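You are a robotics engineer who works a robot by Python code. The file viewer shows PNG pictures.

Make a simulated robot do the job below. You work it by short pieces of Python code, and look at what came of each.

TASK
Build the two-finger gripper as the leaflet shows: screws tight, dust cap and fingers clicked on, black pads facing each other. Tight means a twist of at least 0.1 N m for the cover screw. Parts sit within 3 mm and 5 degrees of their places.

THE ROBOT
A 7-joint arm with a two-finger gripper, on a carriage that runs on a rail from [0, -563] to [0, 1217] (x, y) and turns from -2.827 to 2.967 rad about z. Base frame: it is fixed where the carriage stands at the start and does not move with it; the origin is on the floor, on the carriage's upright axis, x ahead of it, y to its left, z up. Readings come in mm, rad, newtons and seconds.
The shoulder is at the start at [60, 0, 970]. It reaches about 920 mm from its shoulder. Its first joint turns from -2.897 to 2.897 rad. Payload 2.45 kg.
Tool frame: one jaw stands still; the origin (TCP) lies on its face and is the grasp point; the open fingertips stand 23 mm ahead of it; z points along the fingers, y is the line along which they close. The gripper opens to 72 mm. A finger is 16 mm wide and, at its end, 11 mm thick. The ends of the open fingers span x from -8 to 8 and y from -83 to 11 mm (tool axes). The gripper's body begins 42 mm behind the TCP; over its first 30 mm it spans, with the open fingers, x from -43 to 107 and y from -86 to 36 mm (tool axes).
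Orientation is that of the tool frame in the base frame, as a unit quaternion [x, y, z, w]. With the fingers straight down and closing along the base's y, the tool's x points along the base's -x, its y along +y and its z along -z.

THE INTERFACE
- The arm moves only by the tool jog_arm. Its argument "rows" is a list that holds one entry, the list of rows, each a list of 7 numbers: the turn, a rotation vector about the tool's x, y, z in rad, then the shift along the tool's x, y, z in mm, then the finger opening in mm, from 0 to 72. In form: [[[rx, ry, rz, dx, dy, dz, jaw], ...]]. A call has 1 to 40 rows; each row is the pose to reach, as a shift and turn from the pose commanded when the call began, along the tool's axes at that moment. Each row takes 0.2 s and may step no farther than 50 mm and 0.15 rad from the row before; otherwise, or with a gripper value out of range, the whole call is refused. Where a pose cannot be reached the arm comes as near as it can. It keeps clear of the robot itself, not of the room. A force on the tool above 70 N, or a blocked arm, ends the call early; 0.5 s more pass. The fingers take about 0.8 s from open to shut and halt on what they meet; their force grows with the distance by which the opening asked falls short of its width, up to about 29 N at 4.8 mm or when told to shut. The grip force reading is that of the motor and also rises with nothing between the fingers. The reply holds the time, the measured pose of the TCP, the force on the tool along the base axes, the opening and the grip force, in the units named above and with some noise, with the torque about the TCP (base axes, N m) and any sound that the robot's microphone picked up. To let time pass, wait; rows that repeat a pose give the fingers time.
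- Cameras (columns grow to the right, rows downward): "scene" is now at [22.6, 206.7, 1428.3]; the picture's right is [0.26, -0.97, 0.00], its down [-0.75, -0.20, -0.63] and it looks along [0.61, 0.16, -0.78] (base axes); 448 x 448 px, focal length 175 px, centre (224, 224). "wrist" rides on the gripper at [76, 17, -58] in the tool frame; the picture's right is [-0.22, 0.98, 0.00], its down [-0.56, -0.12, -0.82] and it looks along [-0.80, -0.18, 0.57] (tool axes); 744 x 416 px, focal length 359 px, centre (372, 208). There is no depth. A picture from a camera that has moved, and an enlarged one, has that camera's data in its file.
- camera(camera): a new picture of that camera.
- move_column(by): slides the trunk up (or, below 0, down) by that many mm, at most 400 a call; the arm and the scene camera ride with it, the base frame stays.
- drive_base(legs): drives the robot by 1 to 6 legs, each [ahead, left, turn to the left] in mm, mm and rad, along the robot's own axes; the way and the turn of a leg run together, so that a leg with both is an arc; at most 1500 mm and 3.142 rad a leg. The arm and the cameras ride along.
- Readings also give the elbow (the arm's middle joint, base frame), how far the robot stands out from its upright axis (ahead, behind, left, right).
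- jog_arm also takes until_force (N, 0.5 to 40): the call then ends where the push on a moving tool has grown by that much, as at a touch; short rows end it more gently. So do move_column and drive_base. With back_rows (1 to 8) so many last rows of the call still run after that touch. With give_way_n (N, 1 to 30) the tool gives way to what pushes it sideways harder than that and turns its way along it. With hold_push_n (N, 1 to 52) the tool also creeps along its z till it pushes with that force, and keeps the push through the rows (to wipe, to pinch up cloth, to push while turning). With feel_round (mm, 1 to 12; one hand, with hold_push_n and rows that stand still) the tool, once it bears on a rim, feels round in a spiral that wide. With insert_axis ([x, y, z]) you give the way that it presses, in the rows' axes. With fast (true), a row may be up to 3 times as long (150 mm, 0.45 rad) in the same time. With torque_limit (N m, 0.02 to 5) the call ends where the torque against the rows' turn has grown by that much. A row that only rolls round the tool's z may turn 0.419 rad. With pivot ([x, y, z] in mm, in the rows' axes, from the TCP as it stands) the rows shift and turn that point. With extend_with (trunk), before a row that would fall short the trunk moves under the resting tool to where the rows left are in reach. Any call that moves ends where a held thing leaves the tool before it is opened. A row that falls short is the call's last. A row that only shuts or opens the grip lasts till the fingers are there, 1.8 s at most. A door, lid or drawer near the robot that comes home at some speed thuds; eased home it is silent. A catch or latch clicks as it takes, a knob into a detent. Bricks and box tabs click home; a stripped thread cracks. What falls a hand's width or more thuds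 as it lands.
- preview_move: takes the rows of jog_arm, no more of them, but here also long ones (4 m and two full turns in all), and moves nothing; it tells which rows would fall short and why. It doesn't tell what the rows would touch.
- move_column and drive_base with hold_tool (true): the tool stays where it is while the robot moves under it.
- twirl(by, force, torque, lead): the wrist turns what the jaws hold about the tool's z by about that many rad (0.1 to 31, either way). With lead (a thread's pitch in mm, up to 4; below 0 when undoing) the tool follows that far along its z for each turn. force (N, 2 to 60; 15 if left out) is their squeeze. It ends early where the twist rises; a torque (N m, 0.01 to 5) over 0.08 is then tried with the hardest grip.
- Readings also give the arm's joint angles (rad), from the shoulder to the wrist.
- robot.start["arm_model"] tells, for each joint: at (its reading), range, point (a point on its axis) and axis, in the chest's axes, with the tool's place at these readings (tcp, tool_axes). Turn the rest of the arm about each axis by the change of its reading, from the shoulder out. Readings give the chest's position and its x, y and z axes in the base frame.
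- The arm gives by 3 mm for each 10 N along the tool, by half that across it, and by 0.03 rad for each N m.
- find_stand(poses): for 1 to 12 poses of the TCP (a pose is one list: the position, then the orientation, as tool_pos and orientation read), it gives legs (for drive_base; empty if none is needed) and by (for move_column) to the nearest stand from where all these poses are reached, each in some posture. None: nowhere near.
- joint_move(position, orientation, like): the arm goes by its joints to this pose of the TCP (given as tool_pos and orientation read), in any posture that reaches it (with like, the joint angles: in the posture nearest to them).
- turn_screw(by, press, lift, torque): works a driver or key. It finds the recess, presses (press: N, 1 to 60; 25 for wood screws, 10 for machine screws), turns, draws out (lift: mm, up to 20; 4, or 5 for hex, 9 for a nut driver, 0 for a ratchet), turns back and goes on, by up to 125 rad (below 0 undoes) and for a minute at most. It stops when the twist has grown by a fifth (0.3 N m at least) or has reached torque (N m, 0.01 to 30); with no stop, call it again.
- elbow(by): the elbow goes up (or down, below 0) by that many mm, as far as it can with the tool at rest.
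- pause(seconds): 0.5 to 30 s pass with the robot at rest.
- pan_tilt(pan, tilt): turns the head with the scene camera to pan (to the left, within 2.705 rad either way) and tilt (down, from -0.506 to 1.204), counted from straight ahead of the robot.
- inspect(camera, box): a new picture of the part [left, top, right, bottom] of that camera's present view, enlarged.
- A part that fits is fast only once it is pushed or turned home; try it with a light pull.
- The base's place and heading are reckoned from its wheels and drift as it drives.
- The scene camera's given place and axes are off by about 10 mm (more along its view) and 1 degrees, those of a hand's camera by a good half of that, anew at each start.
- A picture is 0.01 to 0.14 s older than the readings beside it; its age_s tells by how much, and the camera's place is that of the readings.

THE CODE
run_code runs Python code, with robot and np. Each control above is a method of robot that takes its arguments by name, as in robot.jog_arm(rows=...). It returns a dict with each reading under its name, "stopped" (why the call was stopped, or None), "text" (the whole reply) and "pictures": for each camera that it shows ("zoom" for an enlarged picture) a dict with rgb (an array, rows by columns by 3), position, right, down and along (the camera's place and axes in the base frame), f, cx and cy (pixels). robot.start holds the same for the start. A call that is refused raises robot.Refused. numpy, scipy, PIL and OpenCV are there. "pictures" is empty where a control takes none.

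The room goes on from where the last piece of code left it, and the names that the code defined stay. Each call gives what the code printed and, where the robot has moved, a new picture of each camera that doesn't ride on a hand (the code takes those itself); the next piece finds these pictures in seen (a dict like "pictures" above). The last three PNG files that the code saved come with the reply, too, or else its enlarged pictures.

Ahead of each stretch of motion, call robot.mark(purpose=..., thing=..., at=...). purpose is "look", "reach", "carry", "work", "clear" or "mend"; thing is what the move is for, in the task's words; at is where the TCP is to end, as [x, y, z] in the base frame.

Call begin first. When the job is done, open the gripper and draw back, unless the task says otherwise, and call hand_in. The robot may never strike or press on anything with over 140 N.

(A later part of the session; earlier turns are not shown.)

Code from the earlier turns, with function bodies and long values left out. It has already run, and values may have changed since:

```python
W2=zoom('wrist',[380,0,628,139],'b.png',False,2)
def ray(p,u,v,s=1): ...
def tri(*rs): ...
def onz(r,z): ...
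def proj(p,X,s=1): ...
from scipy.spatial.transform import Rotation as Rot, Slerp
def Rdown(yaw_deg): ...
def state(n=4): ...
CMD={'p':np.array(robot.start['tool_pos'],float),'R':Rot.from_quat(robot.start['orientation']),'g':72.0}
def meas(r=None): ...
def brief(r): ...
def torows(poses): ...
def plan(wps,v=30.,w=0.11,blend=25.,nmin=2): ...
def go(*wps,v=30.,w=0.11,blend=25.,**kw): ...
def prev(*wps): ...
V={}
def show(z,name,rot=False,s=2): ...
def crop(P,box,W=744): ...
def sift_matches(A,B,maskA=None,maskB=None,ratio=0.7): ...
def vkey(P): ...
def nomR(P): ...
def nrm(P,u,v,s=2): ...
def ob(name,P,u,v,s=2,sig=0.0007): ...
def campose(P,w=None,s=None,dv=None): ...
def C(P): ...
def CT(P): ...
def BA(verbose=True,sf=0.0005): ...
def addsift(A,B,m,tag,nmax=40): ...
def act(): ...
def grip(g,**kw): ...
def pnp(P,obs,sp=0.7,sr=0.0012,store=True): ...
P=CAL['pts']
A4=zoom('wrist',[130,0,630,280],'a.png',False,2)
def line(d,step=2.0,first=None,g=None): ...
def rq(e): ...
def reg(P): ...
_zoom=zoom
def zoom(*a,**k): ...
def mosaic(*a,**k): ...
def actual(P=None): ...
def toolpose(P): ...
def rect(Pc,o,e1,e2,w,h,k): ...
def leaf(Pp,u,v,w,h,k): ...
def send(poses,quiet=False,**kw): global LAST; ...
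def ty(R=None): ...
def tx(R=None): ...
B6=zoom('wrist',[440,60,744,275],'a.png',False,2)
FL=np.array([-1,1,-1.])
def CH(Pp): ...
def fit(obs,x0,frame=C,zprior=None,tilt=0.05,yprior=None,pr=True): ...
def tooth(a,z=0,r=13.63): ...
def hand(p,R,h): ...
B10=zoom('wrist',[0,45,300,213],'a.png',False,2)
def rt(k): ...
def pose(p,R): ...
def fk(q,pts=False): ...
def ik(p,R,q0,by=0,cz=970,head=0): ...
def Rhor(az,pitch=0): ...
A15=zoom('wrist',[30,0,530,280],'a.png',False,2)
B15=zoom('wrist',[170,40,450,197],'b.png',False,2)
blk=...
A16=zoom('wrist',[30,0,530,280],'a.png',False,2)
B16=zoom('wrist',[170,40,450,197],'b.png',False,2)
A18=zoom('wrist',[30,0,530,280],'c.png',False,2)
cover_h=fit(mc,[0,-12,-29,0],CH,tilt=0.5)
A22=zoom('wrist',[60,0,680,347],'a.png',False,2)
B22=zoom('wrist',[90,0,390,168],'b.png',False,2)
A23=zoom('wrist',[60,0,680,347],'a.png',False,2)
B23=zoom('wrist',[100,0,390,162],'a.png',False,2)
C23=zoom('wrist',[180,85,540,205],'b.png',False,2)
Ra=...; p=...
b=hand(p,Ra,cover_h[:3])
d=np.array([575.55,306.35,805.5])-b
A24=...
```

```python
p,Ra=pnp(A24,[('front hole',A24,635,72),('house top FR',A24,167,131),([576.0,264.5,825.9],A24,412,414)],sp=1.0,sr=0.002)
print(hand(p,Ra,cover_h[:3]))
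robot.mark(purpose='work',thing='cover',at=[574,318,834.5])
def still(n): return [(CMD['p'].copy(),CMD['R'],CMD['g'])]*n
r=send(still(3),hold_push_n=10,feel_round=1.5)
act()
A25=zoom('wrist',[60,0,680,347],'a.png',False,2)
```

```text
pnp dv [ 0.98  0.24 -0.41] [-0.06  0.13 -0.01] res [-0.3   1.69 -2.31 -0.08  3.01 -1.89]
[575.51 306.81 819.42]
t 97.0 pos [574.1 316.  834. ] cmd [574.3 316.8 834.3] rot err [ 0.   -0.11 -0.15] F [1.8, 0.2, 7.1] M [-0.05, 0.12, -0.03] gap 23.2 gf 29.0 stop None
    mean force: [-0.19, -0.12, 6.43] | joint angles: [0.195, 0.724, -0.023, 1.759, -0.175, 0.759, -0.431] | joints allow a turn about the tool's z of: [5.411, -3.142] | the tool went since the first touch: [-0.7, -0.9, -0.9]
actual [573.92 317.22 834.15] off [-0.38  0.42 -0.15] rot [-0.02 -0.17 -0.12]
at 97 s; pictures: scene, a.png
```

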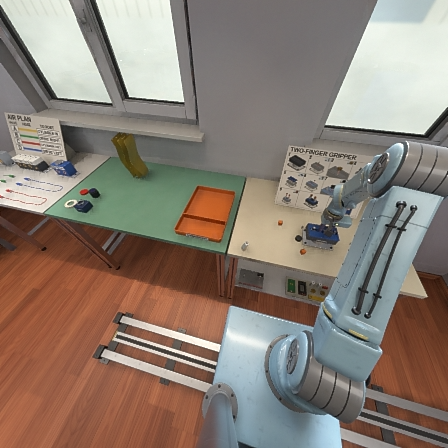

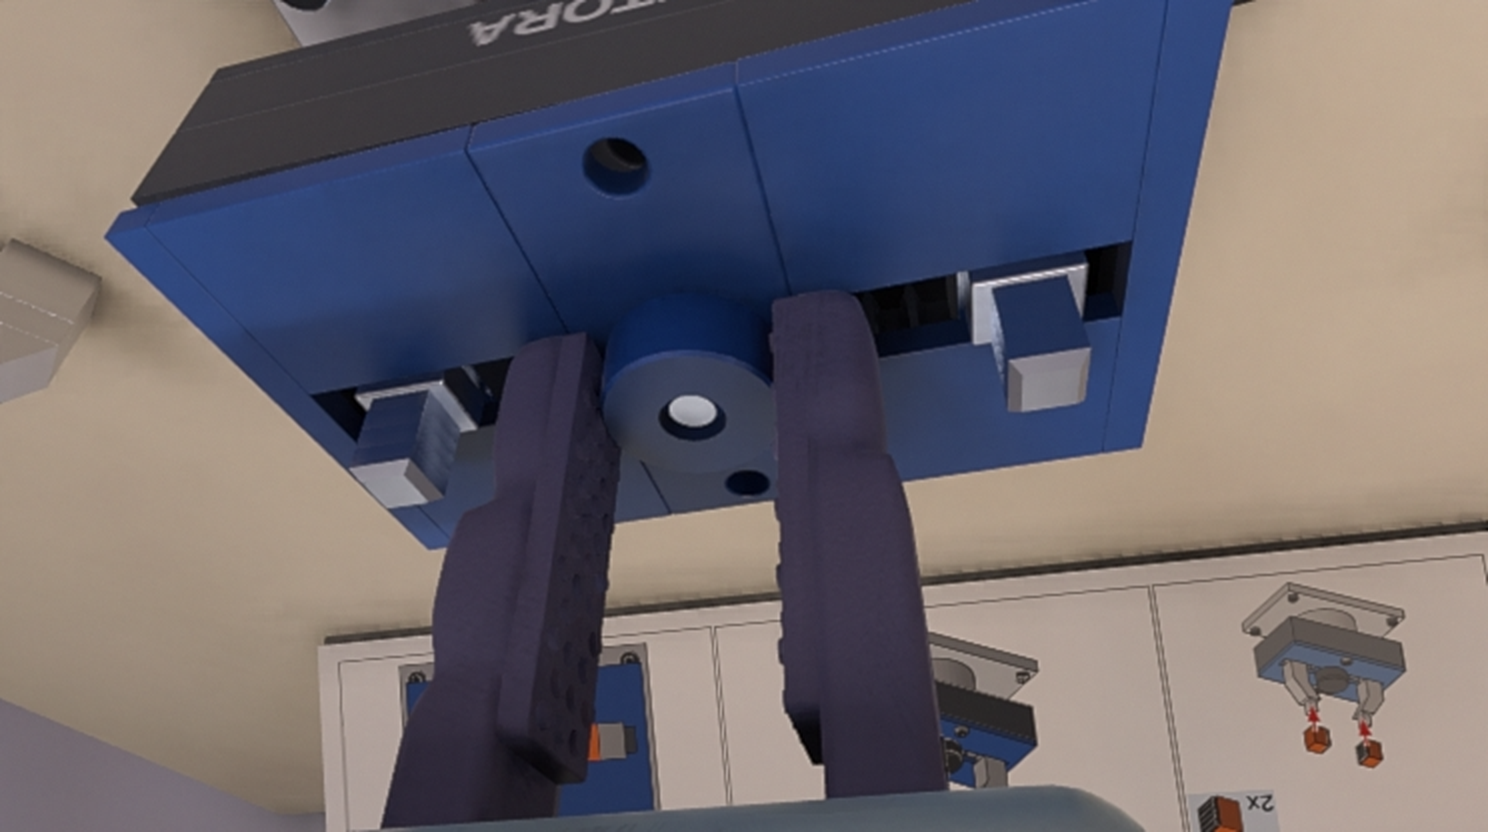

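```python
X,e=tri(*[ray(C(Pp),u,v,2) for Pp,u,v in [(A4,141,27),(A15,187,56),(A16,146,79),(A18,98,126),(B22,362,31),(W2,118,492),(B23,317,42)]]); print(X,e); P['house bot FR']=X
B25=zoom('wrist',[90,0,390,168],'a.png',False,2)
C25=zoom('wrist',[250,0,630,212],'b.png',False,2)
S6=_zoom('scene',[295,215,345,265],'c.png',False,2)
```

```text
[539.44 245.18 776.02] [0.27, 0.21, 0.13, 0.32, 0.22, 0.27, 0.09]
at 97 s; pictures: a.png, b.png, c.png
```

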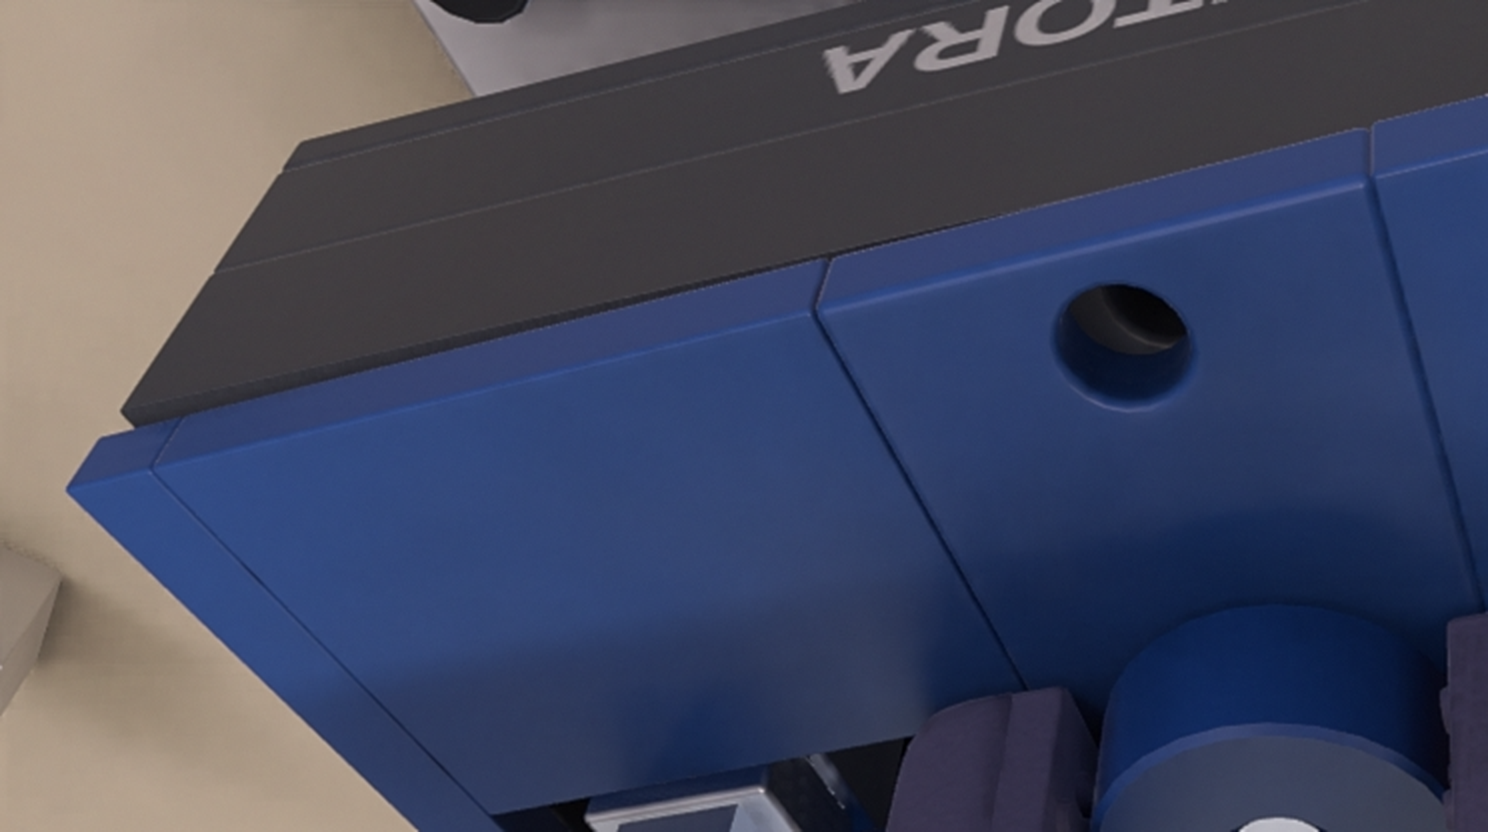

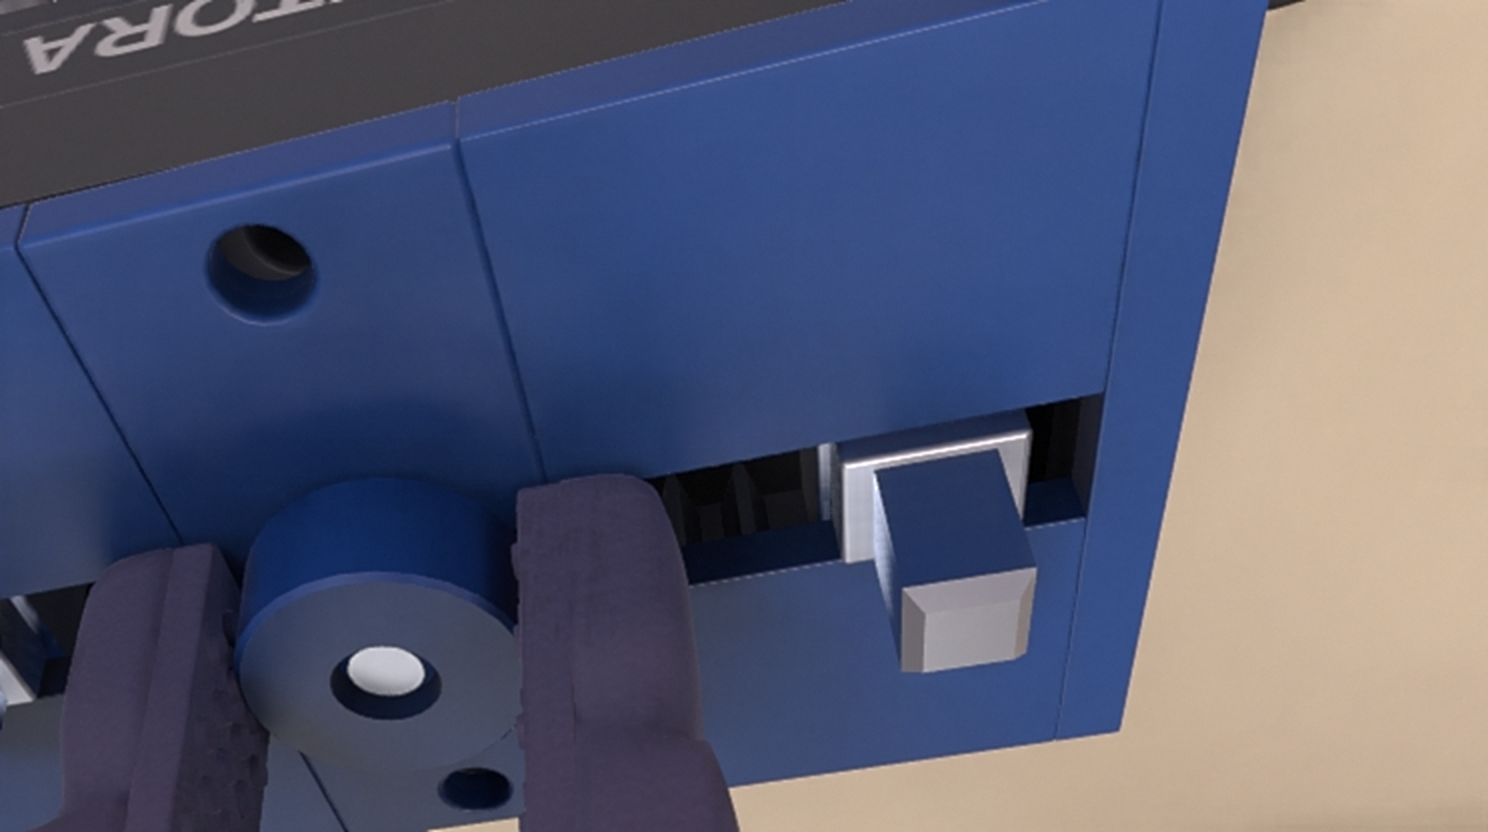

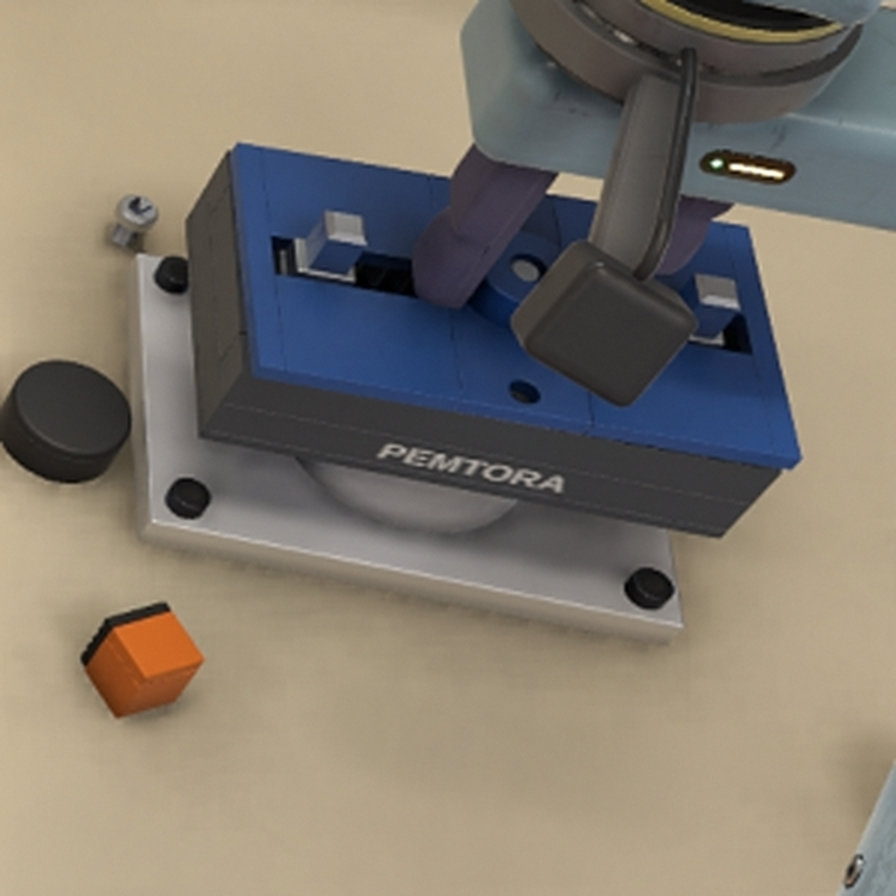

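```python
p,Ra=pnp(A25,[('house bot FR',B25,301,141),('house top FR',B25,119,410),('fA b2',A25,15,239),('fA k3',A25,60,350)],sp=1.0,sr=0.0015)
mc=[([-36,-62,4],B25,65,490),([36,62,4],C25,1121,730),([36,-62,4],A25,430,550),([-6.15,-56,4],A25,309,396),([-6.15,56,4],C25,1104,391),([6.15,56,4],C25,1086,518),([30,0,4],C25,476,789),([-30,0,4],B25,1124,347),([0,0,15],C25,386,683)]
x=fit(mc,[575,306,805.5,0],tilt=0.5); x=fit(mc,[575,306,805.5,0],tilt=0.05,zprior=(805.6,0.1))
print(onz(ray(C(C25),969,638,2),825.9),onz(ray(C(A25),396,491,2),825.9))
```

```text
pnp dv [ 0.9  -0.39 -0.49] [-0.04  0.07 -0.25] res [ 1.28  0.96  0.29  0.23 -1.44  1.29 -1.1  -3.11]
fit [575.55 304.89 805.9    1.16  -0.03   0.12] sd [0.07 0.05 0.07 0.07 0.08 0.12] res [0.6  0.95 1.05 1.84 0.82 1.92 0.35 0.35 0.34]
fit [575.62 304.86 805.8    1.17  -0.02   0.02] sd [0.06 0.04 0.06 0.06 0.04 0.05] res [0.53 1.16 0.9  2.37 0.93 2.03 0.29 0.29 0.28]
[574.5  348.49 825.9 ] [575.48 263.63 825.9 ]
at 97 s; pictures: none, as the robot has not moved
```

```python
p=CMD['p'].copy(); R0=CMD['R']; piv=hand(p,R0,cover_h[:3])
dR=Rot.from_euler('z',-1.1,degrees=True); p1=piv+dR.apply(p-piv)+[-0.3,2.0,0]
send([(p+[0,0,2.3],R0,0),((p+p1)/2+[0,0,2.5],Rot.from_euler('z',-0.55,degrees=True)*R0,0),(p1+[0,0,2.5],dR*R0,0),(p1+[0,0,2.0],dR*R0,0)])
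act()
A26=zoom('wrist',[60,0,680,347],'a.png',False,2)
B26=zoom('wrist',[90,0,390,168],'b.png',False,2)
```

```text
t 98.0 pos [574.5 319.2 833.8] cmd [574.23 318.81 836.3 ] rot err [-0.12 -0.23  0.26] F [-1.0, -0.4, -0.1] M [0.0, -0.02, 0.03] gap 23.2 gf 29.2 stop None
    joint angles: [0.188, 0.723, -0.026, 1.763, -0.169, 0.757, -0.415] | joints allow a turn about the tool's z of: [5.411, -3.142]
actual [574.41 319.59 834.17] off [ 0.18  0.78 -2.13] rot [-0.07 -0.24  0.22]
at 98 s; pictures: scene, a.png, b.png
```

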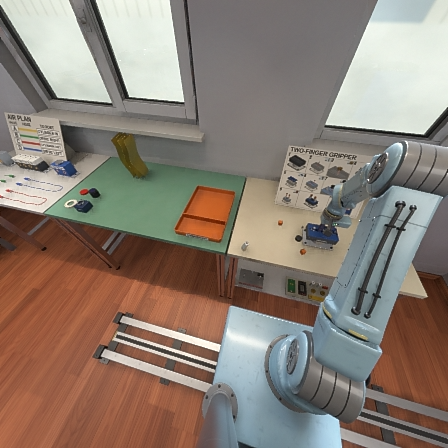

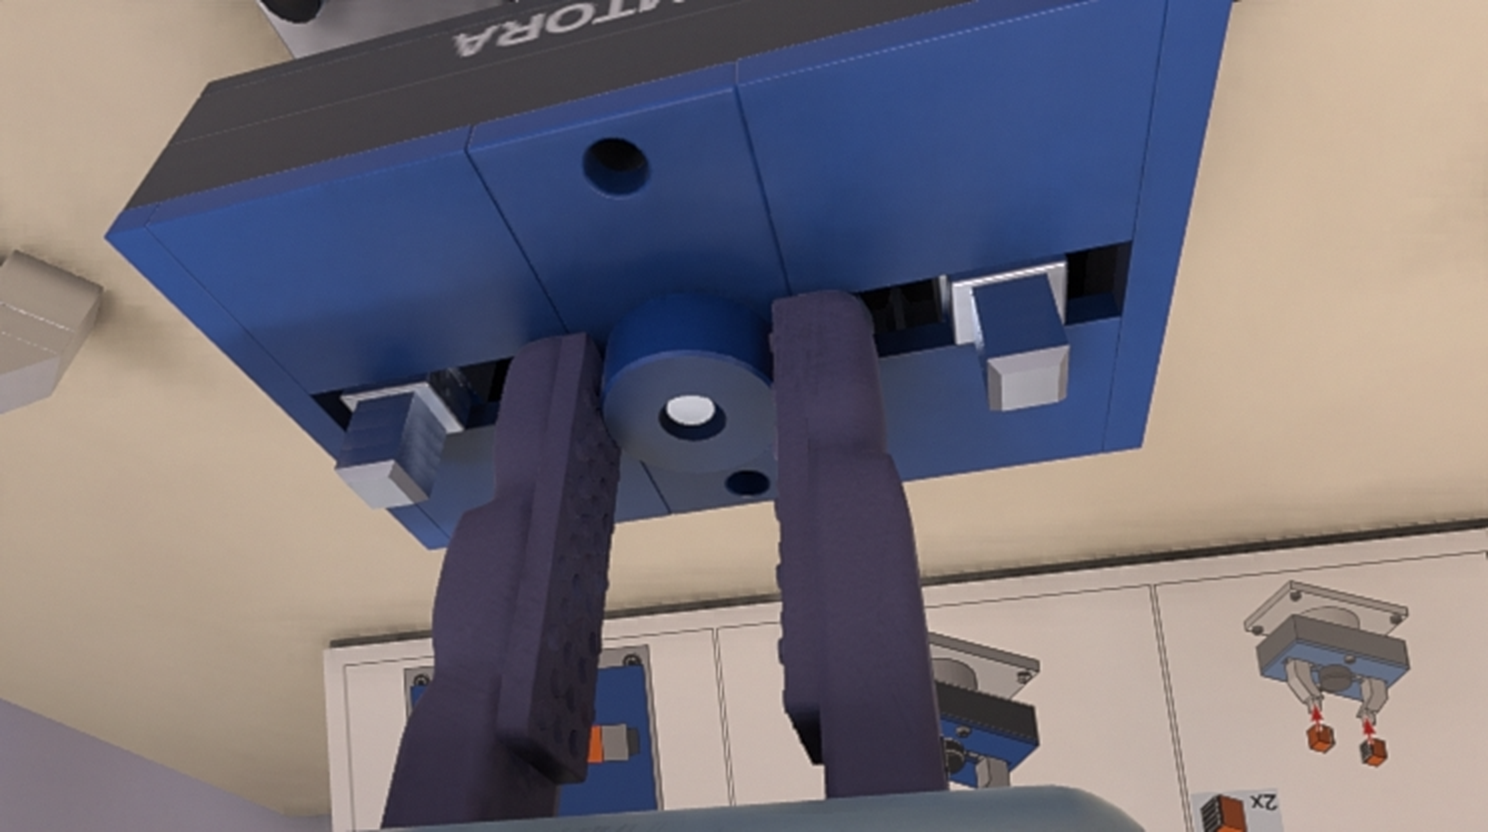

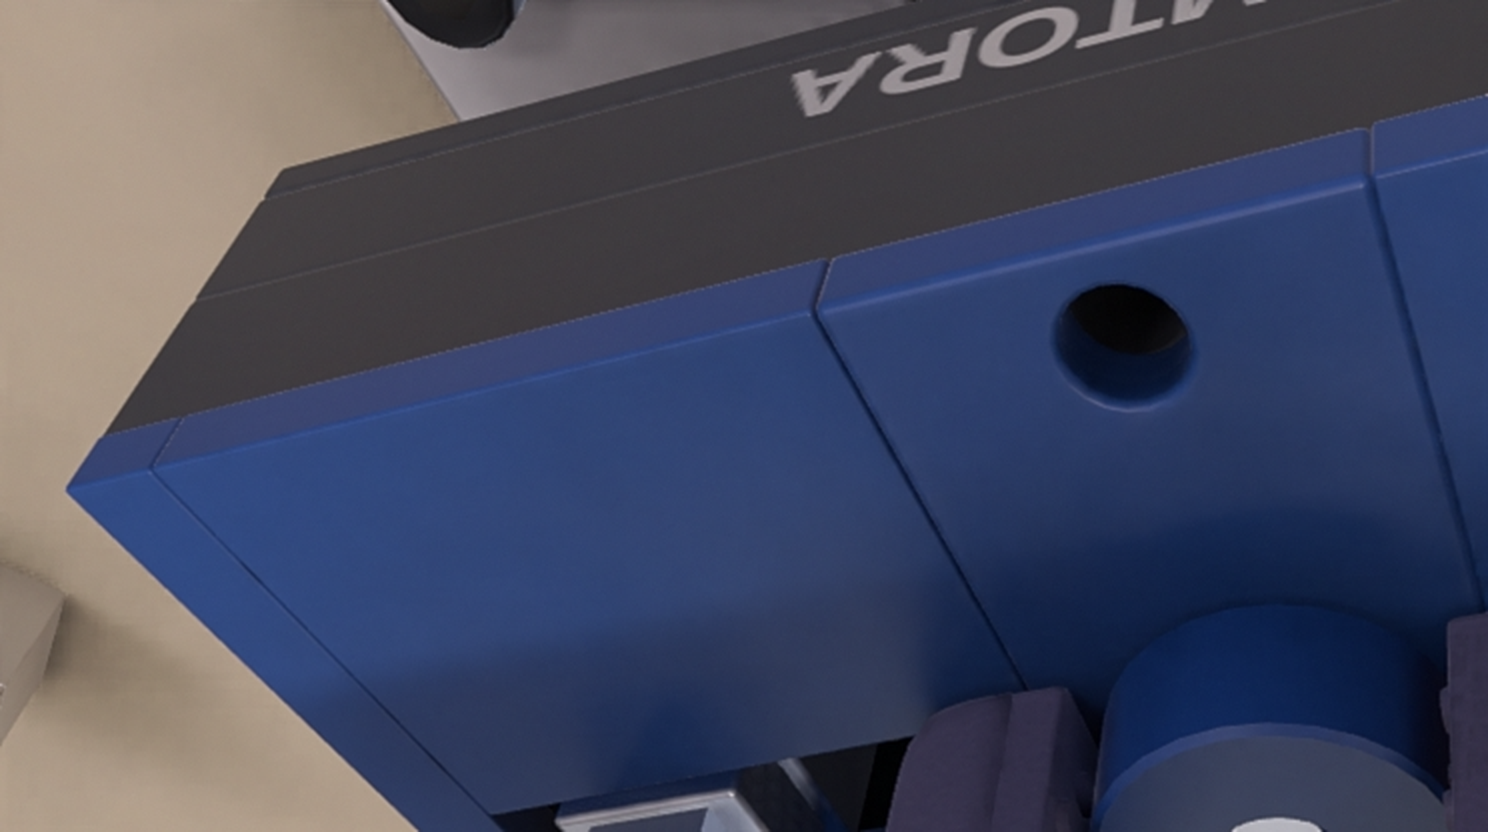

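```python
CMD['p']=np.array([574.6,319.4,834.6])
s2,e=tri(ray(C(B10),497,766,2),ray(C(B6),403,438,2),ray(C(B15),1392,373,2),ray(C(B16),1413,419,2)); print(s2,e); P['screw2']=s2
R=Rdown(-180); tgt=np.array([s2[0],s2[1],815])+7*ty(R)
prev(([574,320,870],None,30),([600,340,880],Rdown(-90),20),(tgt+[0,0,55],R,20),(tgt+[0,0,-43],R,20))
robot.mark(purpose='clear',thing='cover',at=[574,320,865])
grip(30)
A27=zoom('wrist',[60,0,680,347],'c.png',False,2)
robot.mark(purpose='reach',thing='first cover screw',at=[tgt[0],tgt[1],772])
p=CMD['p'].copy()
go((p+[0,1.5,6],None,31),(p+[0,1.5,32],None,31),([603,343,872],Rdown(-90),24),(tgt+[0,0,55],R,20),(tgt,R,20),blend=8,w=0.14)
act()
V[9]=mosaic(); show(V[9],'a.png',s=2/3)
A28=zoom('wrist',[300,40,424,109],'b.png',False,2)
```

```text
[631.77 372.35 754.78] [0.53, 0.24, 0.21, 0.42]
every row is in reach
t 98.6 pos [574.6 319.5 833.8] cmd [574.6 319.4 834.6] rot err [-0.12 -0.23  0.26] F [-0.2, 0.2, 2.8] M [0.0, 0.02, 0.0] gap 30.4 gf 0.0 stop None
    mean force: [-0.32, -0.18, 1.13] | joint angles: [0.188, 0.723, -0.026, 1.763, -0.169, 0.757, -0.415] | joints allow a turn about the tool's z of: [5.411, -3.142]
t 101.9 pos [601.7 344.3 871. ] cmd [604.13 343.88 871.92] rot err [-0.25 -0.07 -0.45] F [0.0, 0.2, -0.2] M [-0.01, -0.02, -0.01] gap 24.5 gf 0.0 stop None
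    joint angles: [-0.162, 0.757, -0.483, 1.646, 0.176, 0.984, 0.871] | joints allow a turn about the tool's z of: [3.665, -4.712]
t 105.2 pos [629.6 366.1 815.2] cmd [631.77 365.35 815.  ] rot err [-0.23  0.11 -0.  ] F [0.3, -0.2, 0.5] M [-0.01, 0.0, 0.01] gap 21.3 gf 0.0 stop None
    joint angles: [-0.386, 1.03, -0.852, 1.562, 0.578, 1.145, 2.075] | joints allow a turn about the tool's z of: [1.92, -6.283]
actual [631.12 366.97 814.39] off [-0.64  1.62 -0.61] rot [-0.15  0.13 -0.  ]
at 105 s; pictures: scene, c.png, a.png, b.png
```

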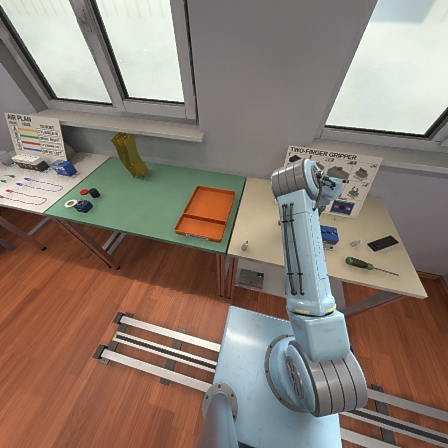

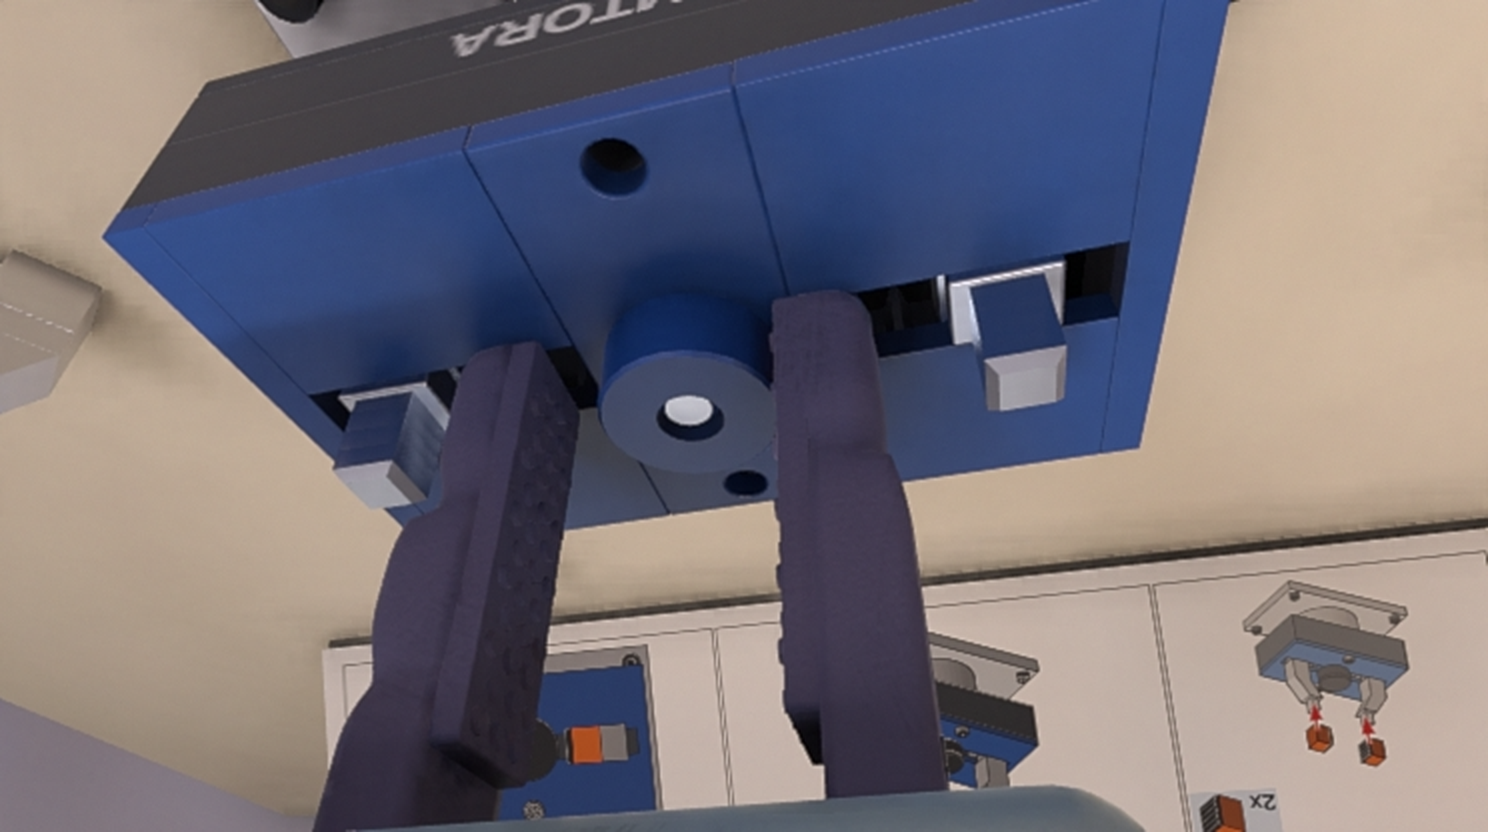

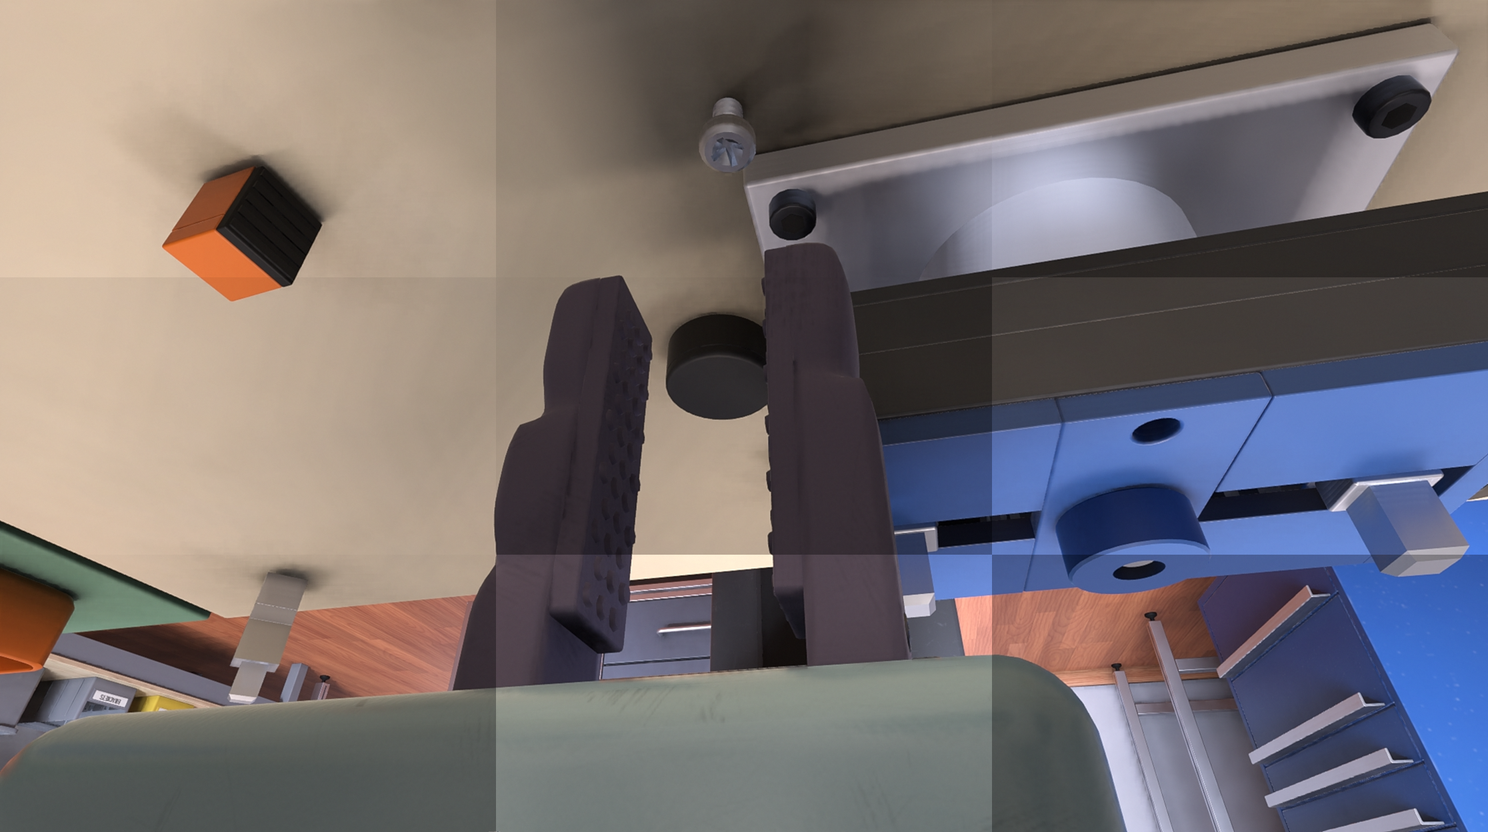

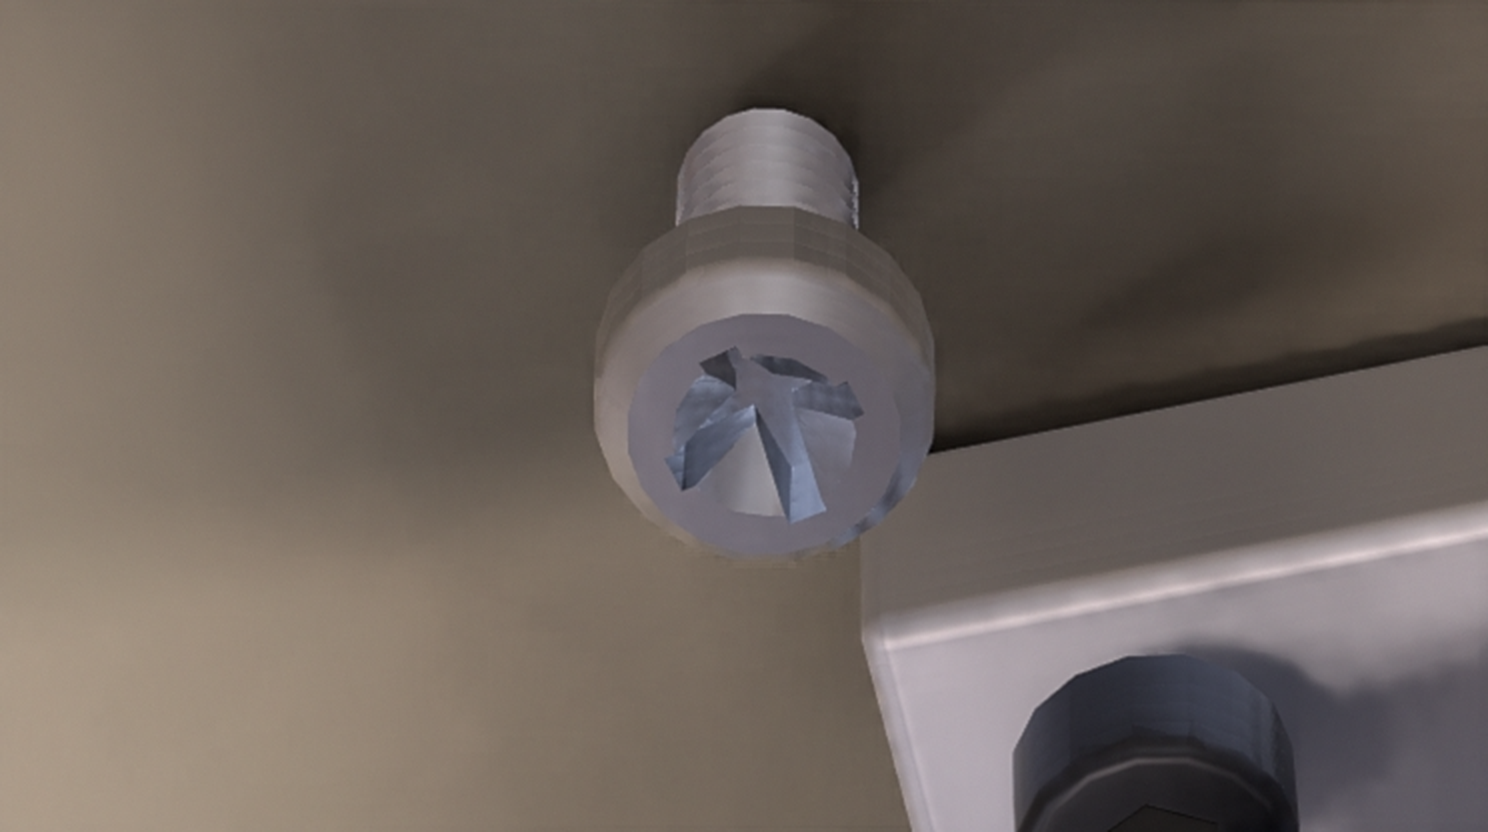

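```python
P['cov back']=np.array([605.25,306.9,809.7]);P['cov front']=np.array([545.25,306.8,809.7]);P['boss']=np.array([575.25,306.85,820.7])
print(onz(ray(C(A28),764,435,2),754.8))
s=2/3
p,Ra=pnp(V[9],[('cov back',V[9],1157,430,s),('boss',V[9],1139,568,s),('padA c',V[9],162,245,s),('padA b',V[9],232,302,s),('screw2',A28,764,435)],sp=1.0); print(p,p-CMD['p'])
c=C(A28); X=onz(ray(c,764,435,2),754.8); print(X,'head dia',341/2/c['f']*((X-[0,0,2]-c['position'])@c['along']),'shank',182/2/c['f']*((X-[0,0,12]-c['position'])@c['along']))
off=p-CMD['p']; tgt=np.array([X[0],X[1],772.3])+7.0*ty()-off
r=go((tgt+[0,0,14]+0.5*ty(),None,18),(tgt,None,18),v=12,blend=4)
act()
A29=zoom('wrist',[260,70,470,188],'a.png',False,2)
B29=zoom('wrist',[0,0,744,416],'b.png',False,2)
```

```text
[632.07 373.95 754.8 ]
pnp dv [ 0.09 -2.18 -0.19] [0.34 0.01 0.21] res [ 2.31 -2.96 -0.45 -1.48 -0.43  2.8  -0.64 -0.88 -1.06  3.16]
[631.22 364.79 814.2 ] [-0.55 -0.57 -0.8 ]
[632.22 372.09 754.8 ] head dia 10.883660308065341 shank 6.052977375940397
t 106.9 pos [631.7 366.8 772.8] cmd [632.77 365.66 773.1 ] rot err [-0.23  0.11  0.11] F [0.0, -0.5, 0.3] M [0.03, -0.01, 0.0] gap 18.5 gf 0.0 stop None
    joint angles: [-0.368, 1.096, -0.813, 1.559, 0.654, 1.077, 2.066] | joints allow a turn about the tool's z of: [1.92, -6.283]
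actual [632.99 367.34 772.34] off [ 0.21  1.68 -0.77] rot [-0.16  0.06  0.11]
at 107 s; pictures: scene, a.png, b.png
```

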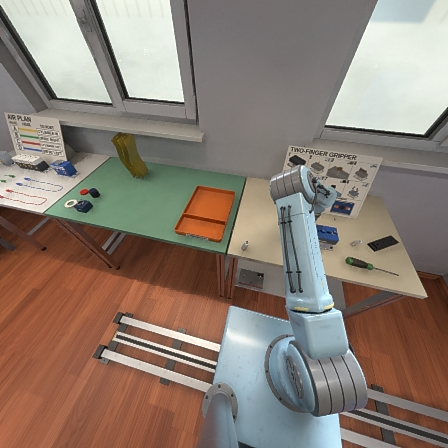

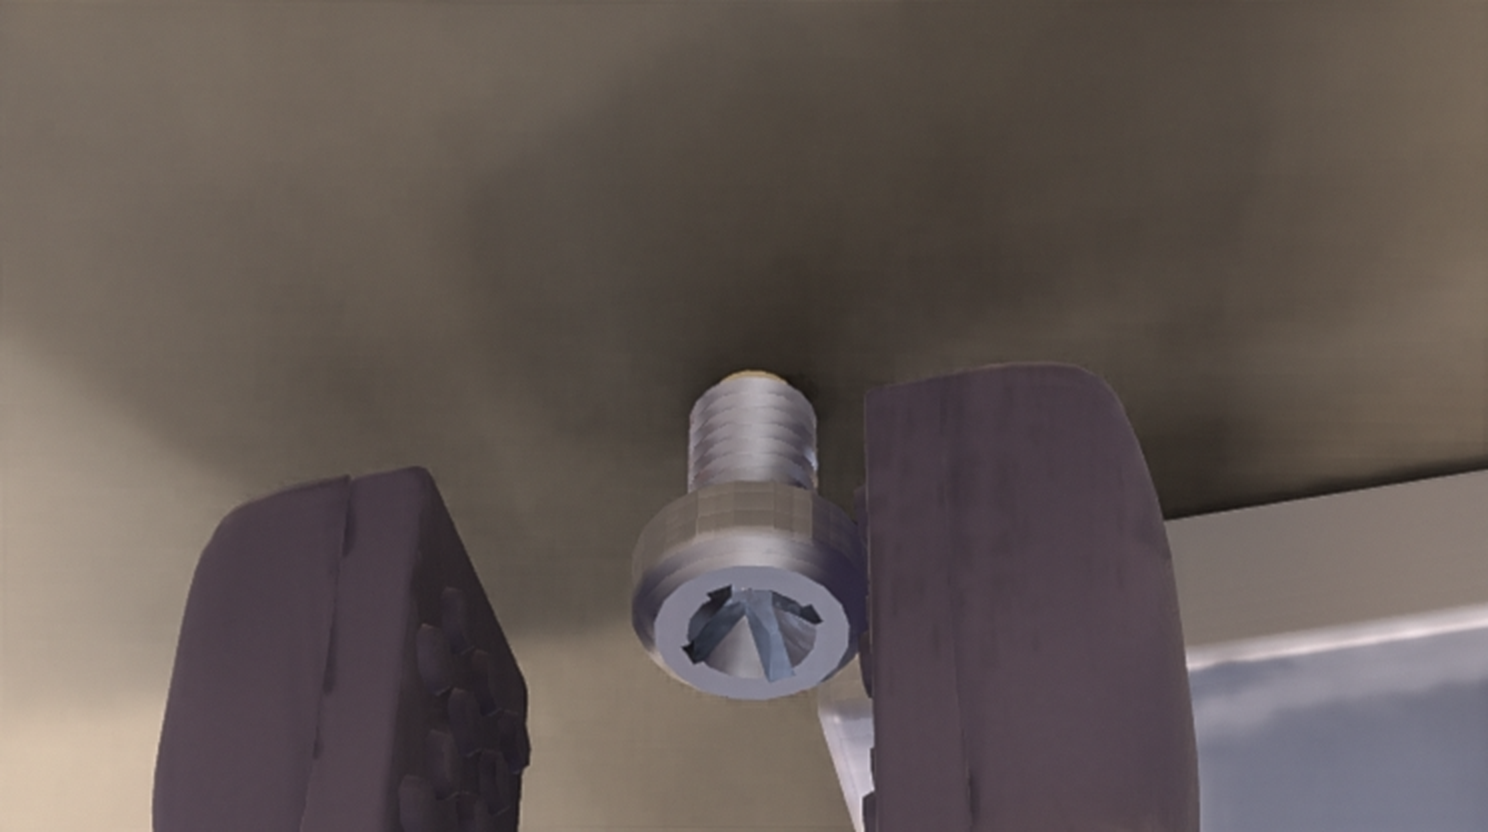

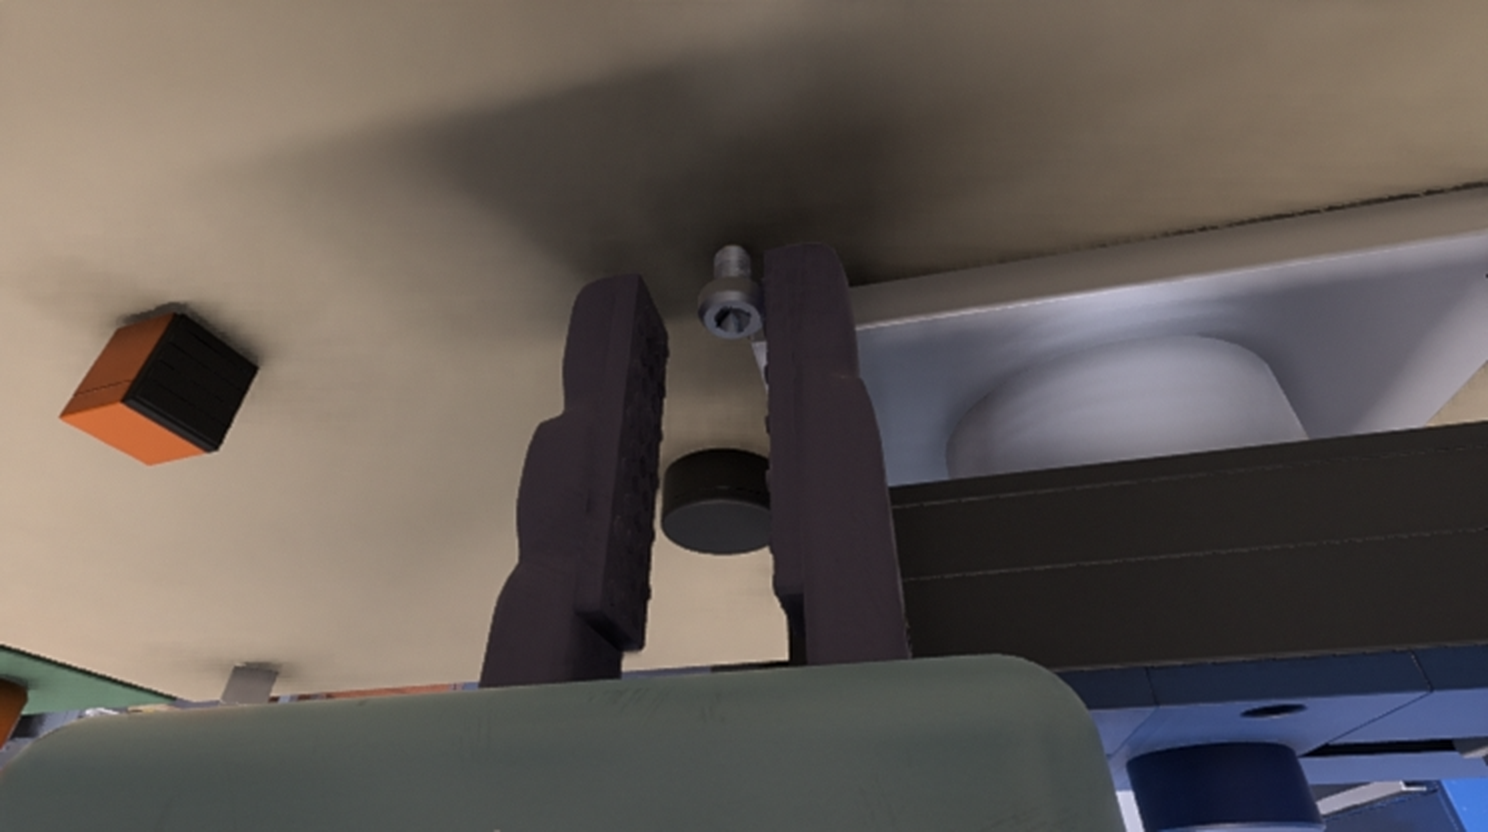

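```python
c=C(A28); flat=274/2/c['f']*((X-c['position'])@c['along']); print('flat',flat)
def bysize(Pc,u,v,wpx,dia,s=2):
    o,d=ray(Pc,u,v,s); z=dia*Pc['f']*s/wpx; return o+d*z/(d@Pc['along'])
print(bysize(CH(A29),753,632,196,flat), onz(ray(CH(A29),753,632,2),754.8-772.3))
```

```text
flat 8.67172938452515
[ -0.42  -5.98 -16.76] [  0.34  -6.17 -17.5 ]
at 107 s; pictures: none, as the robot has not moved
```

```python
grip(0)
A30=zoom('wrist',[260,70,470,188],'a.png',False,2)
```

```text
t 107.6 pos [631.7 366.8 772.8] cmd [632.77 365.66 773.1 ] rot err [-0.23  0.11  0.11] F [-0.5, 0.2, 0.3] M [-0.01, 0.02, -0.02] gap 9.6 gf 28.5 stop None
    mean force: [0.05, -0.06, 0.17] | joint angles: [-0.368, 1.096, -0.813, 1.559, 0.654, 1.077, 2.066] | joints allow a turn about the tool's z of: [1.92, -6.283]
at 108 s; pictures: scene, a.png
```

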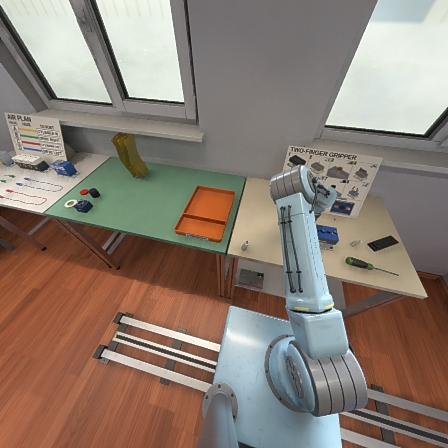

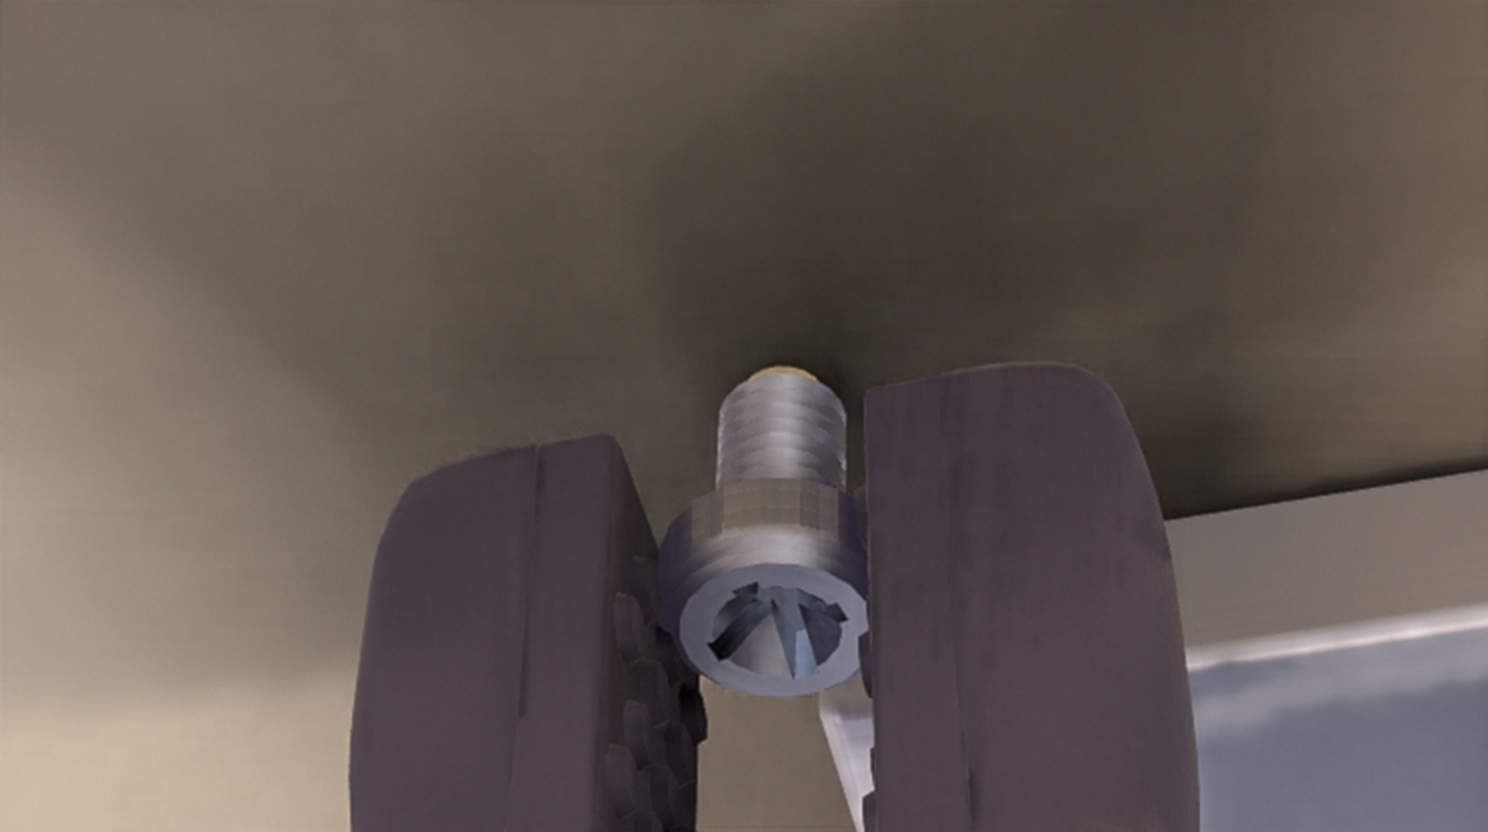

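```python
scr_h=onz(ray(CH(A30),778,630,2),-17.1); print(scr_h)
robot.mark(purpose='carry',thing='first cover screw',at=[608,303,837])
R=Rdown(-140); tgt=P['cov back']+[0,0,3.5+14.6]-R.apply(scr_h*FL)-np.array([-0.5,-0.5,-0.7])
p=CMD['p'].copy()
go((p+[1,0,60],None,0),(p+[0,-8,90],Rdown(-172),0),(tgt+[2,2,16],R,0),(tgt,R,0),blend=10)
act()
A31=zoom('wrist',[60,0,680,347],'a.png',False,2)
B31=zoom('wrist',[260,70,470,188],'b.png',False,2)
```

```text
[  0.05  -4.95 -17.1 ]
t 110.2 pos [607.  304.  844.5] cmd [608.97 303.63 845.6 ] rot err [-0.11 -0.04 -0.12] F [0.4, -0.2, -0.1] M [0.02, 0.01, -0.02] gap 9.6 gf 28.5 stop None
    joint angles: [-0.195, 0.881, -0.674, 1.607, 0.386, 1.044, 1.429] | joints allow a turn about the tool's z of: [2.793, -5.585]
actual [608.52 305.28 844.15] off [-0.45  1.64 -1.45] rot [-0.12 -0.1  -0.05]
at 110 s; pictures: scene, a.png, b.png
```

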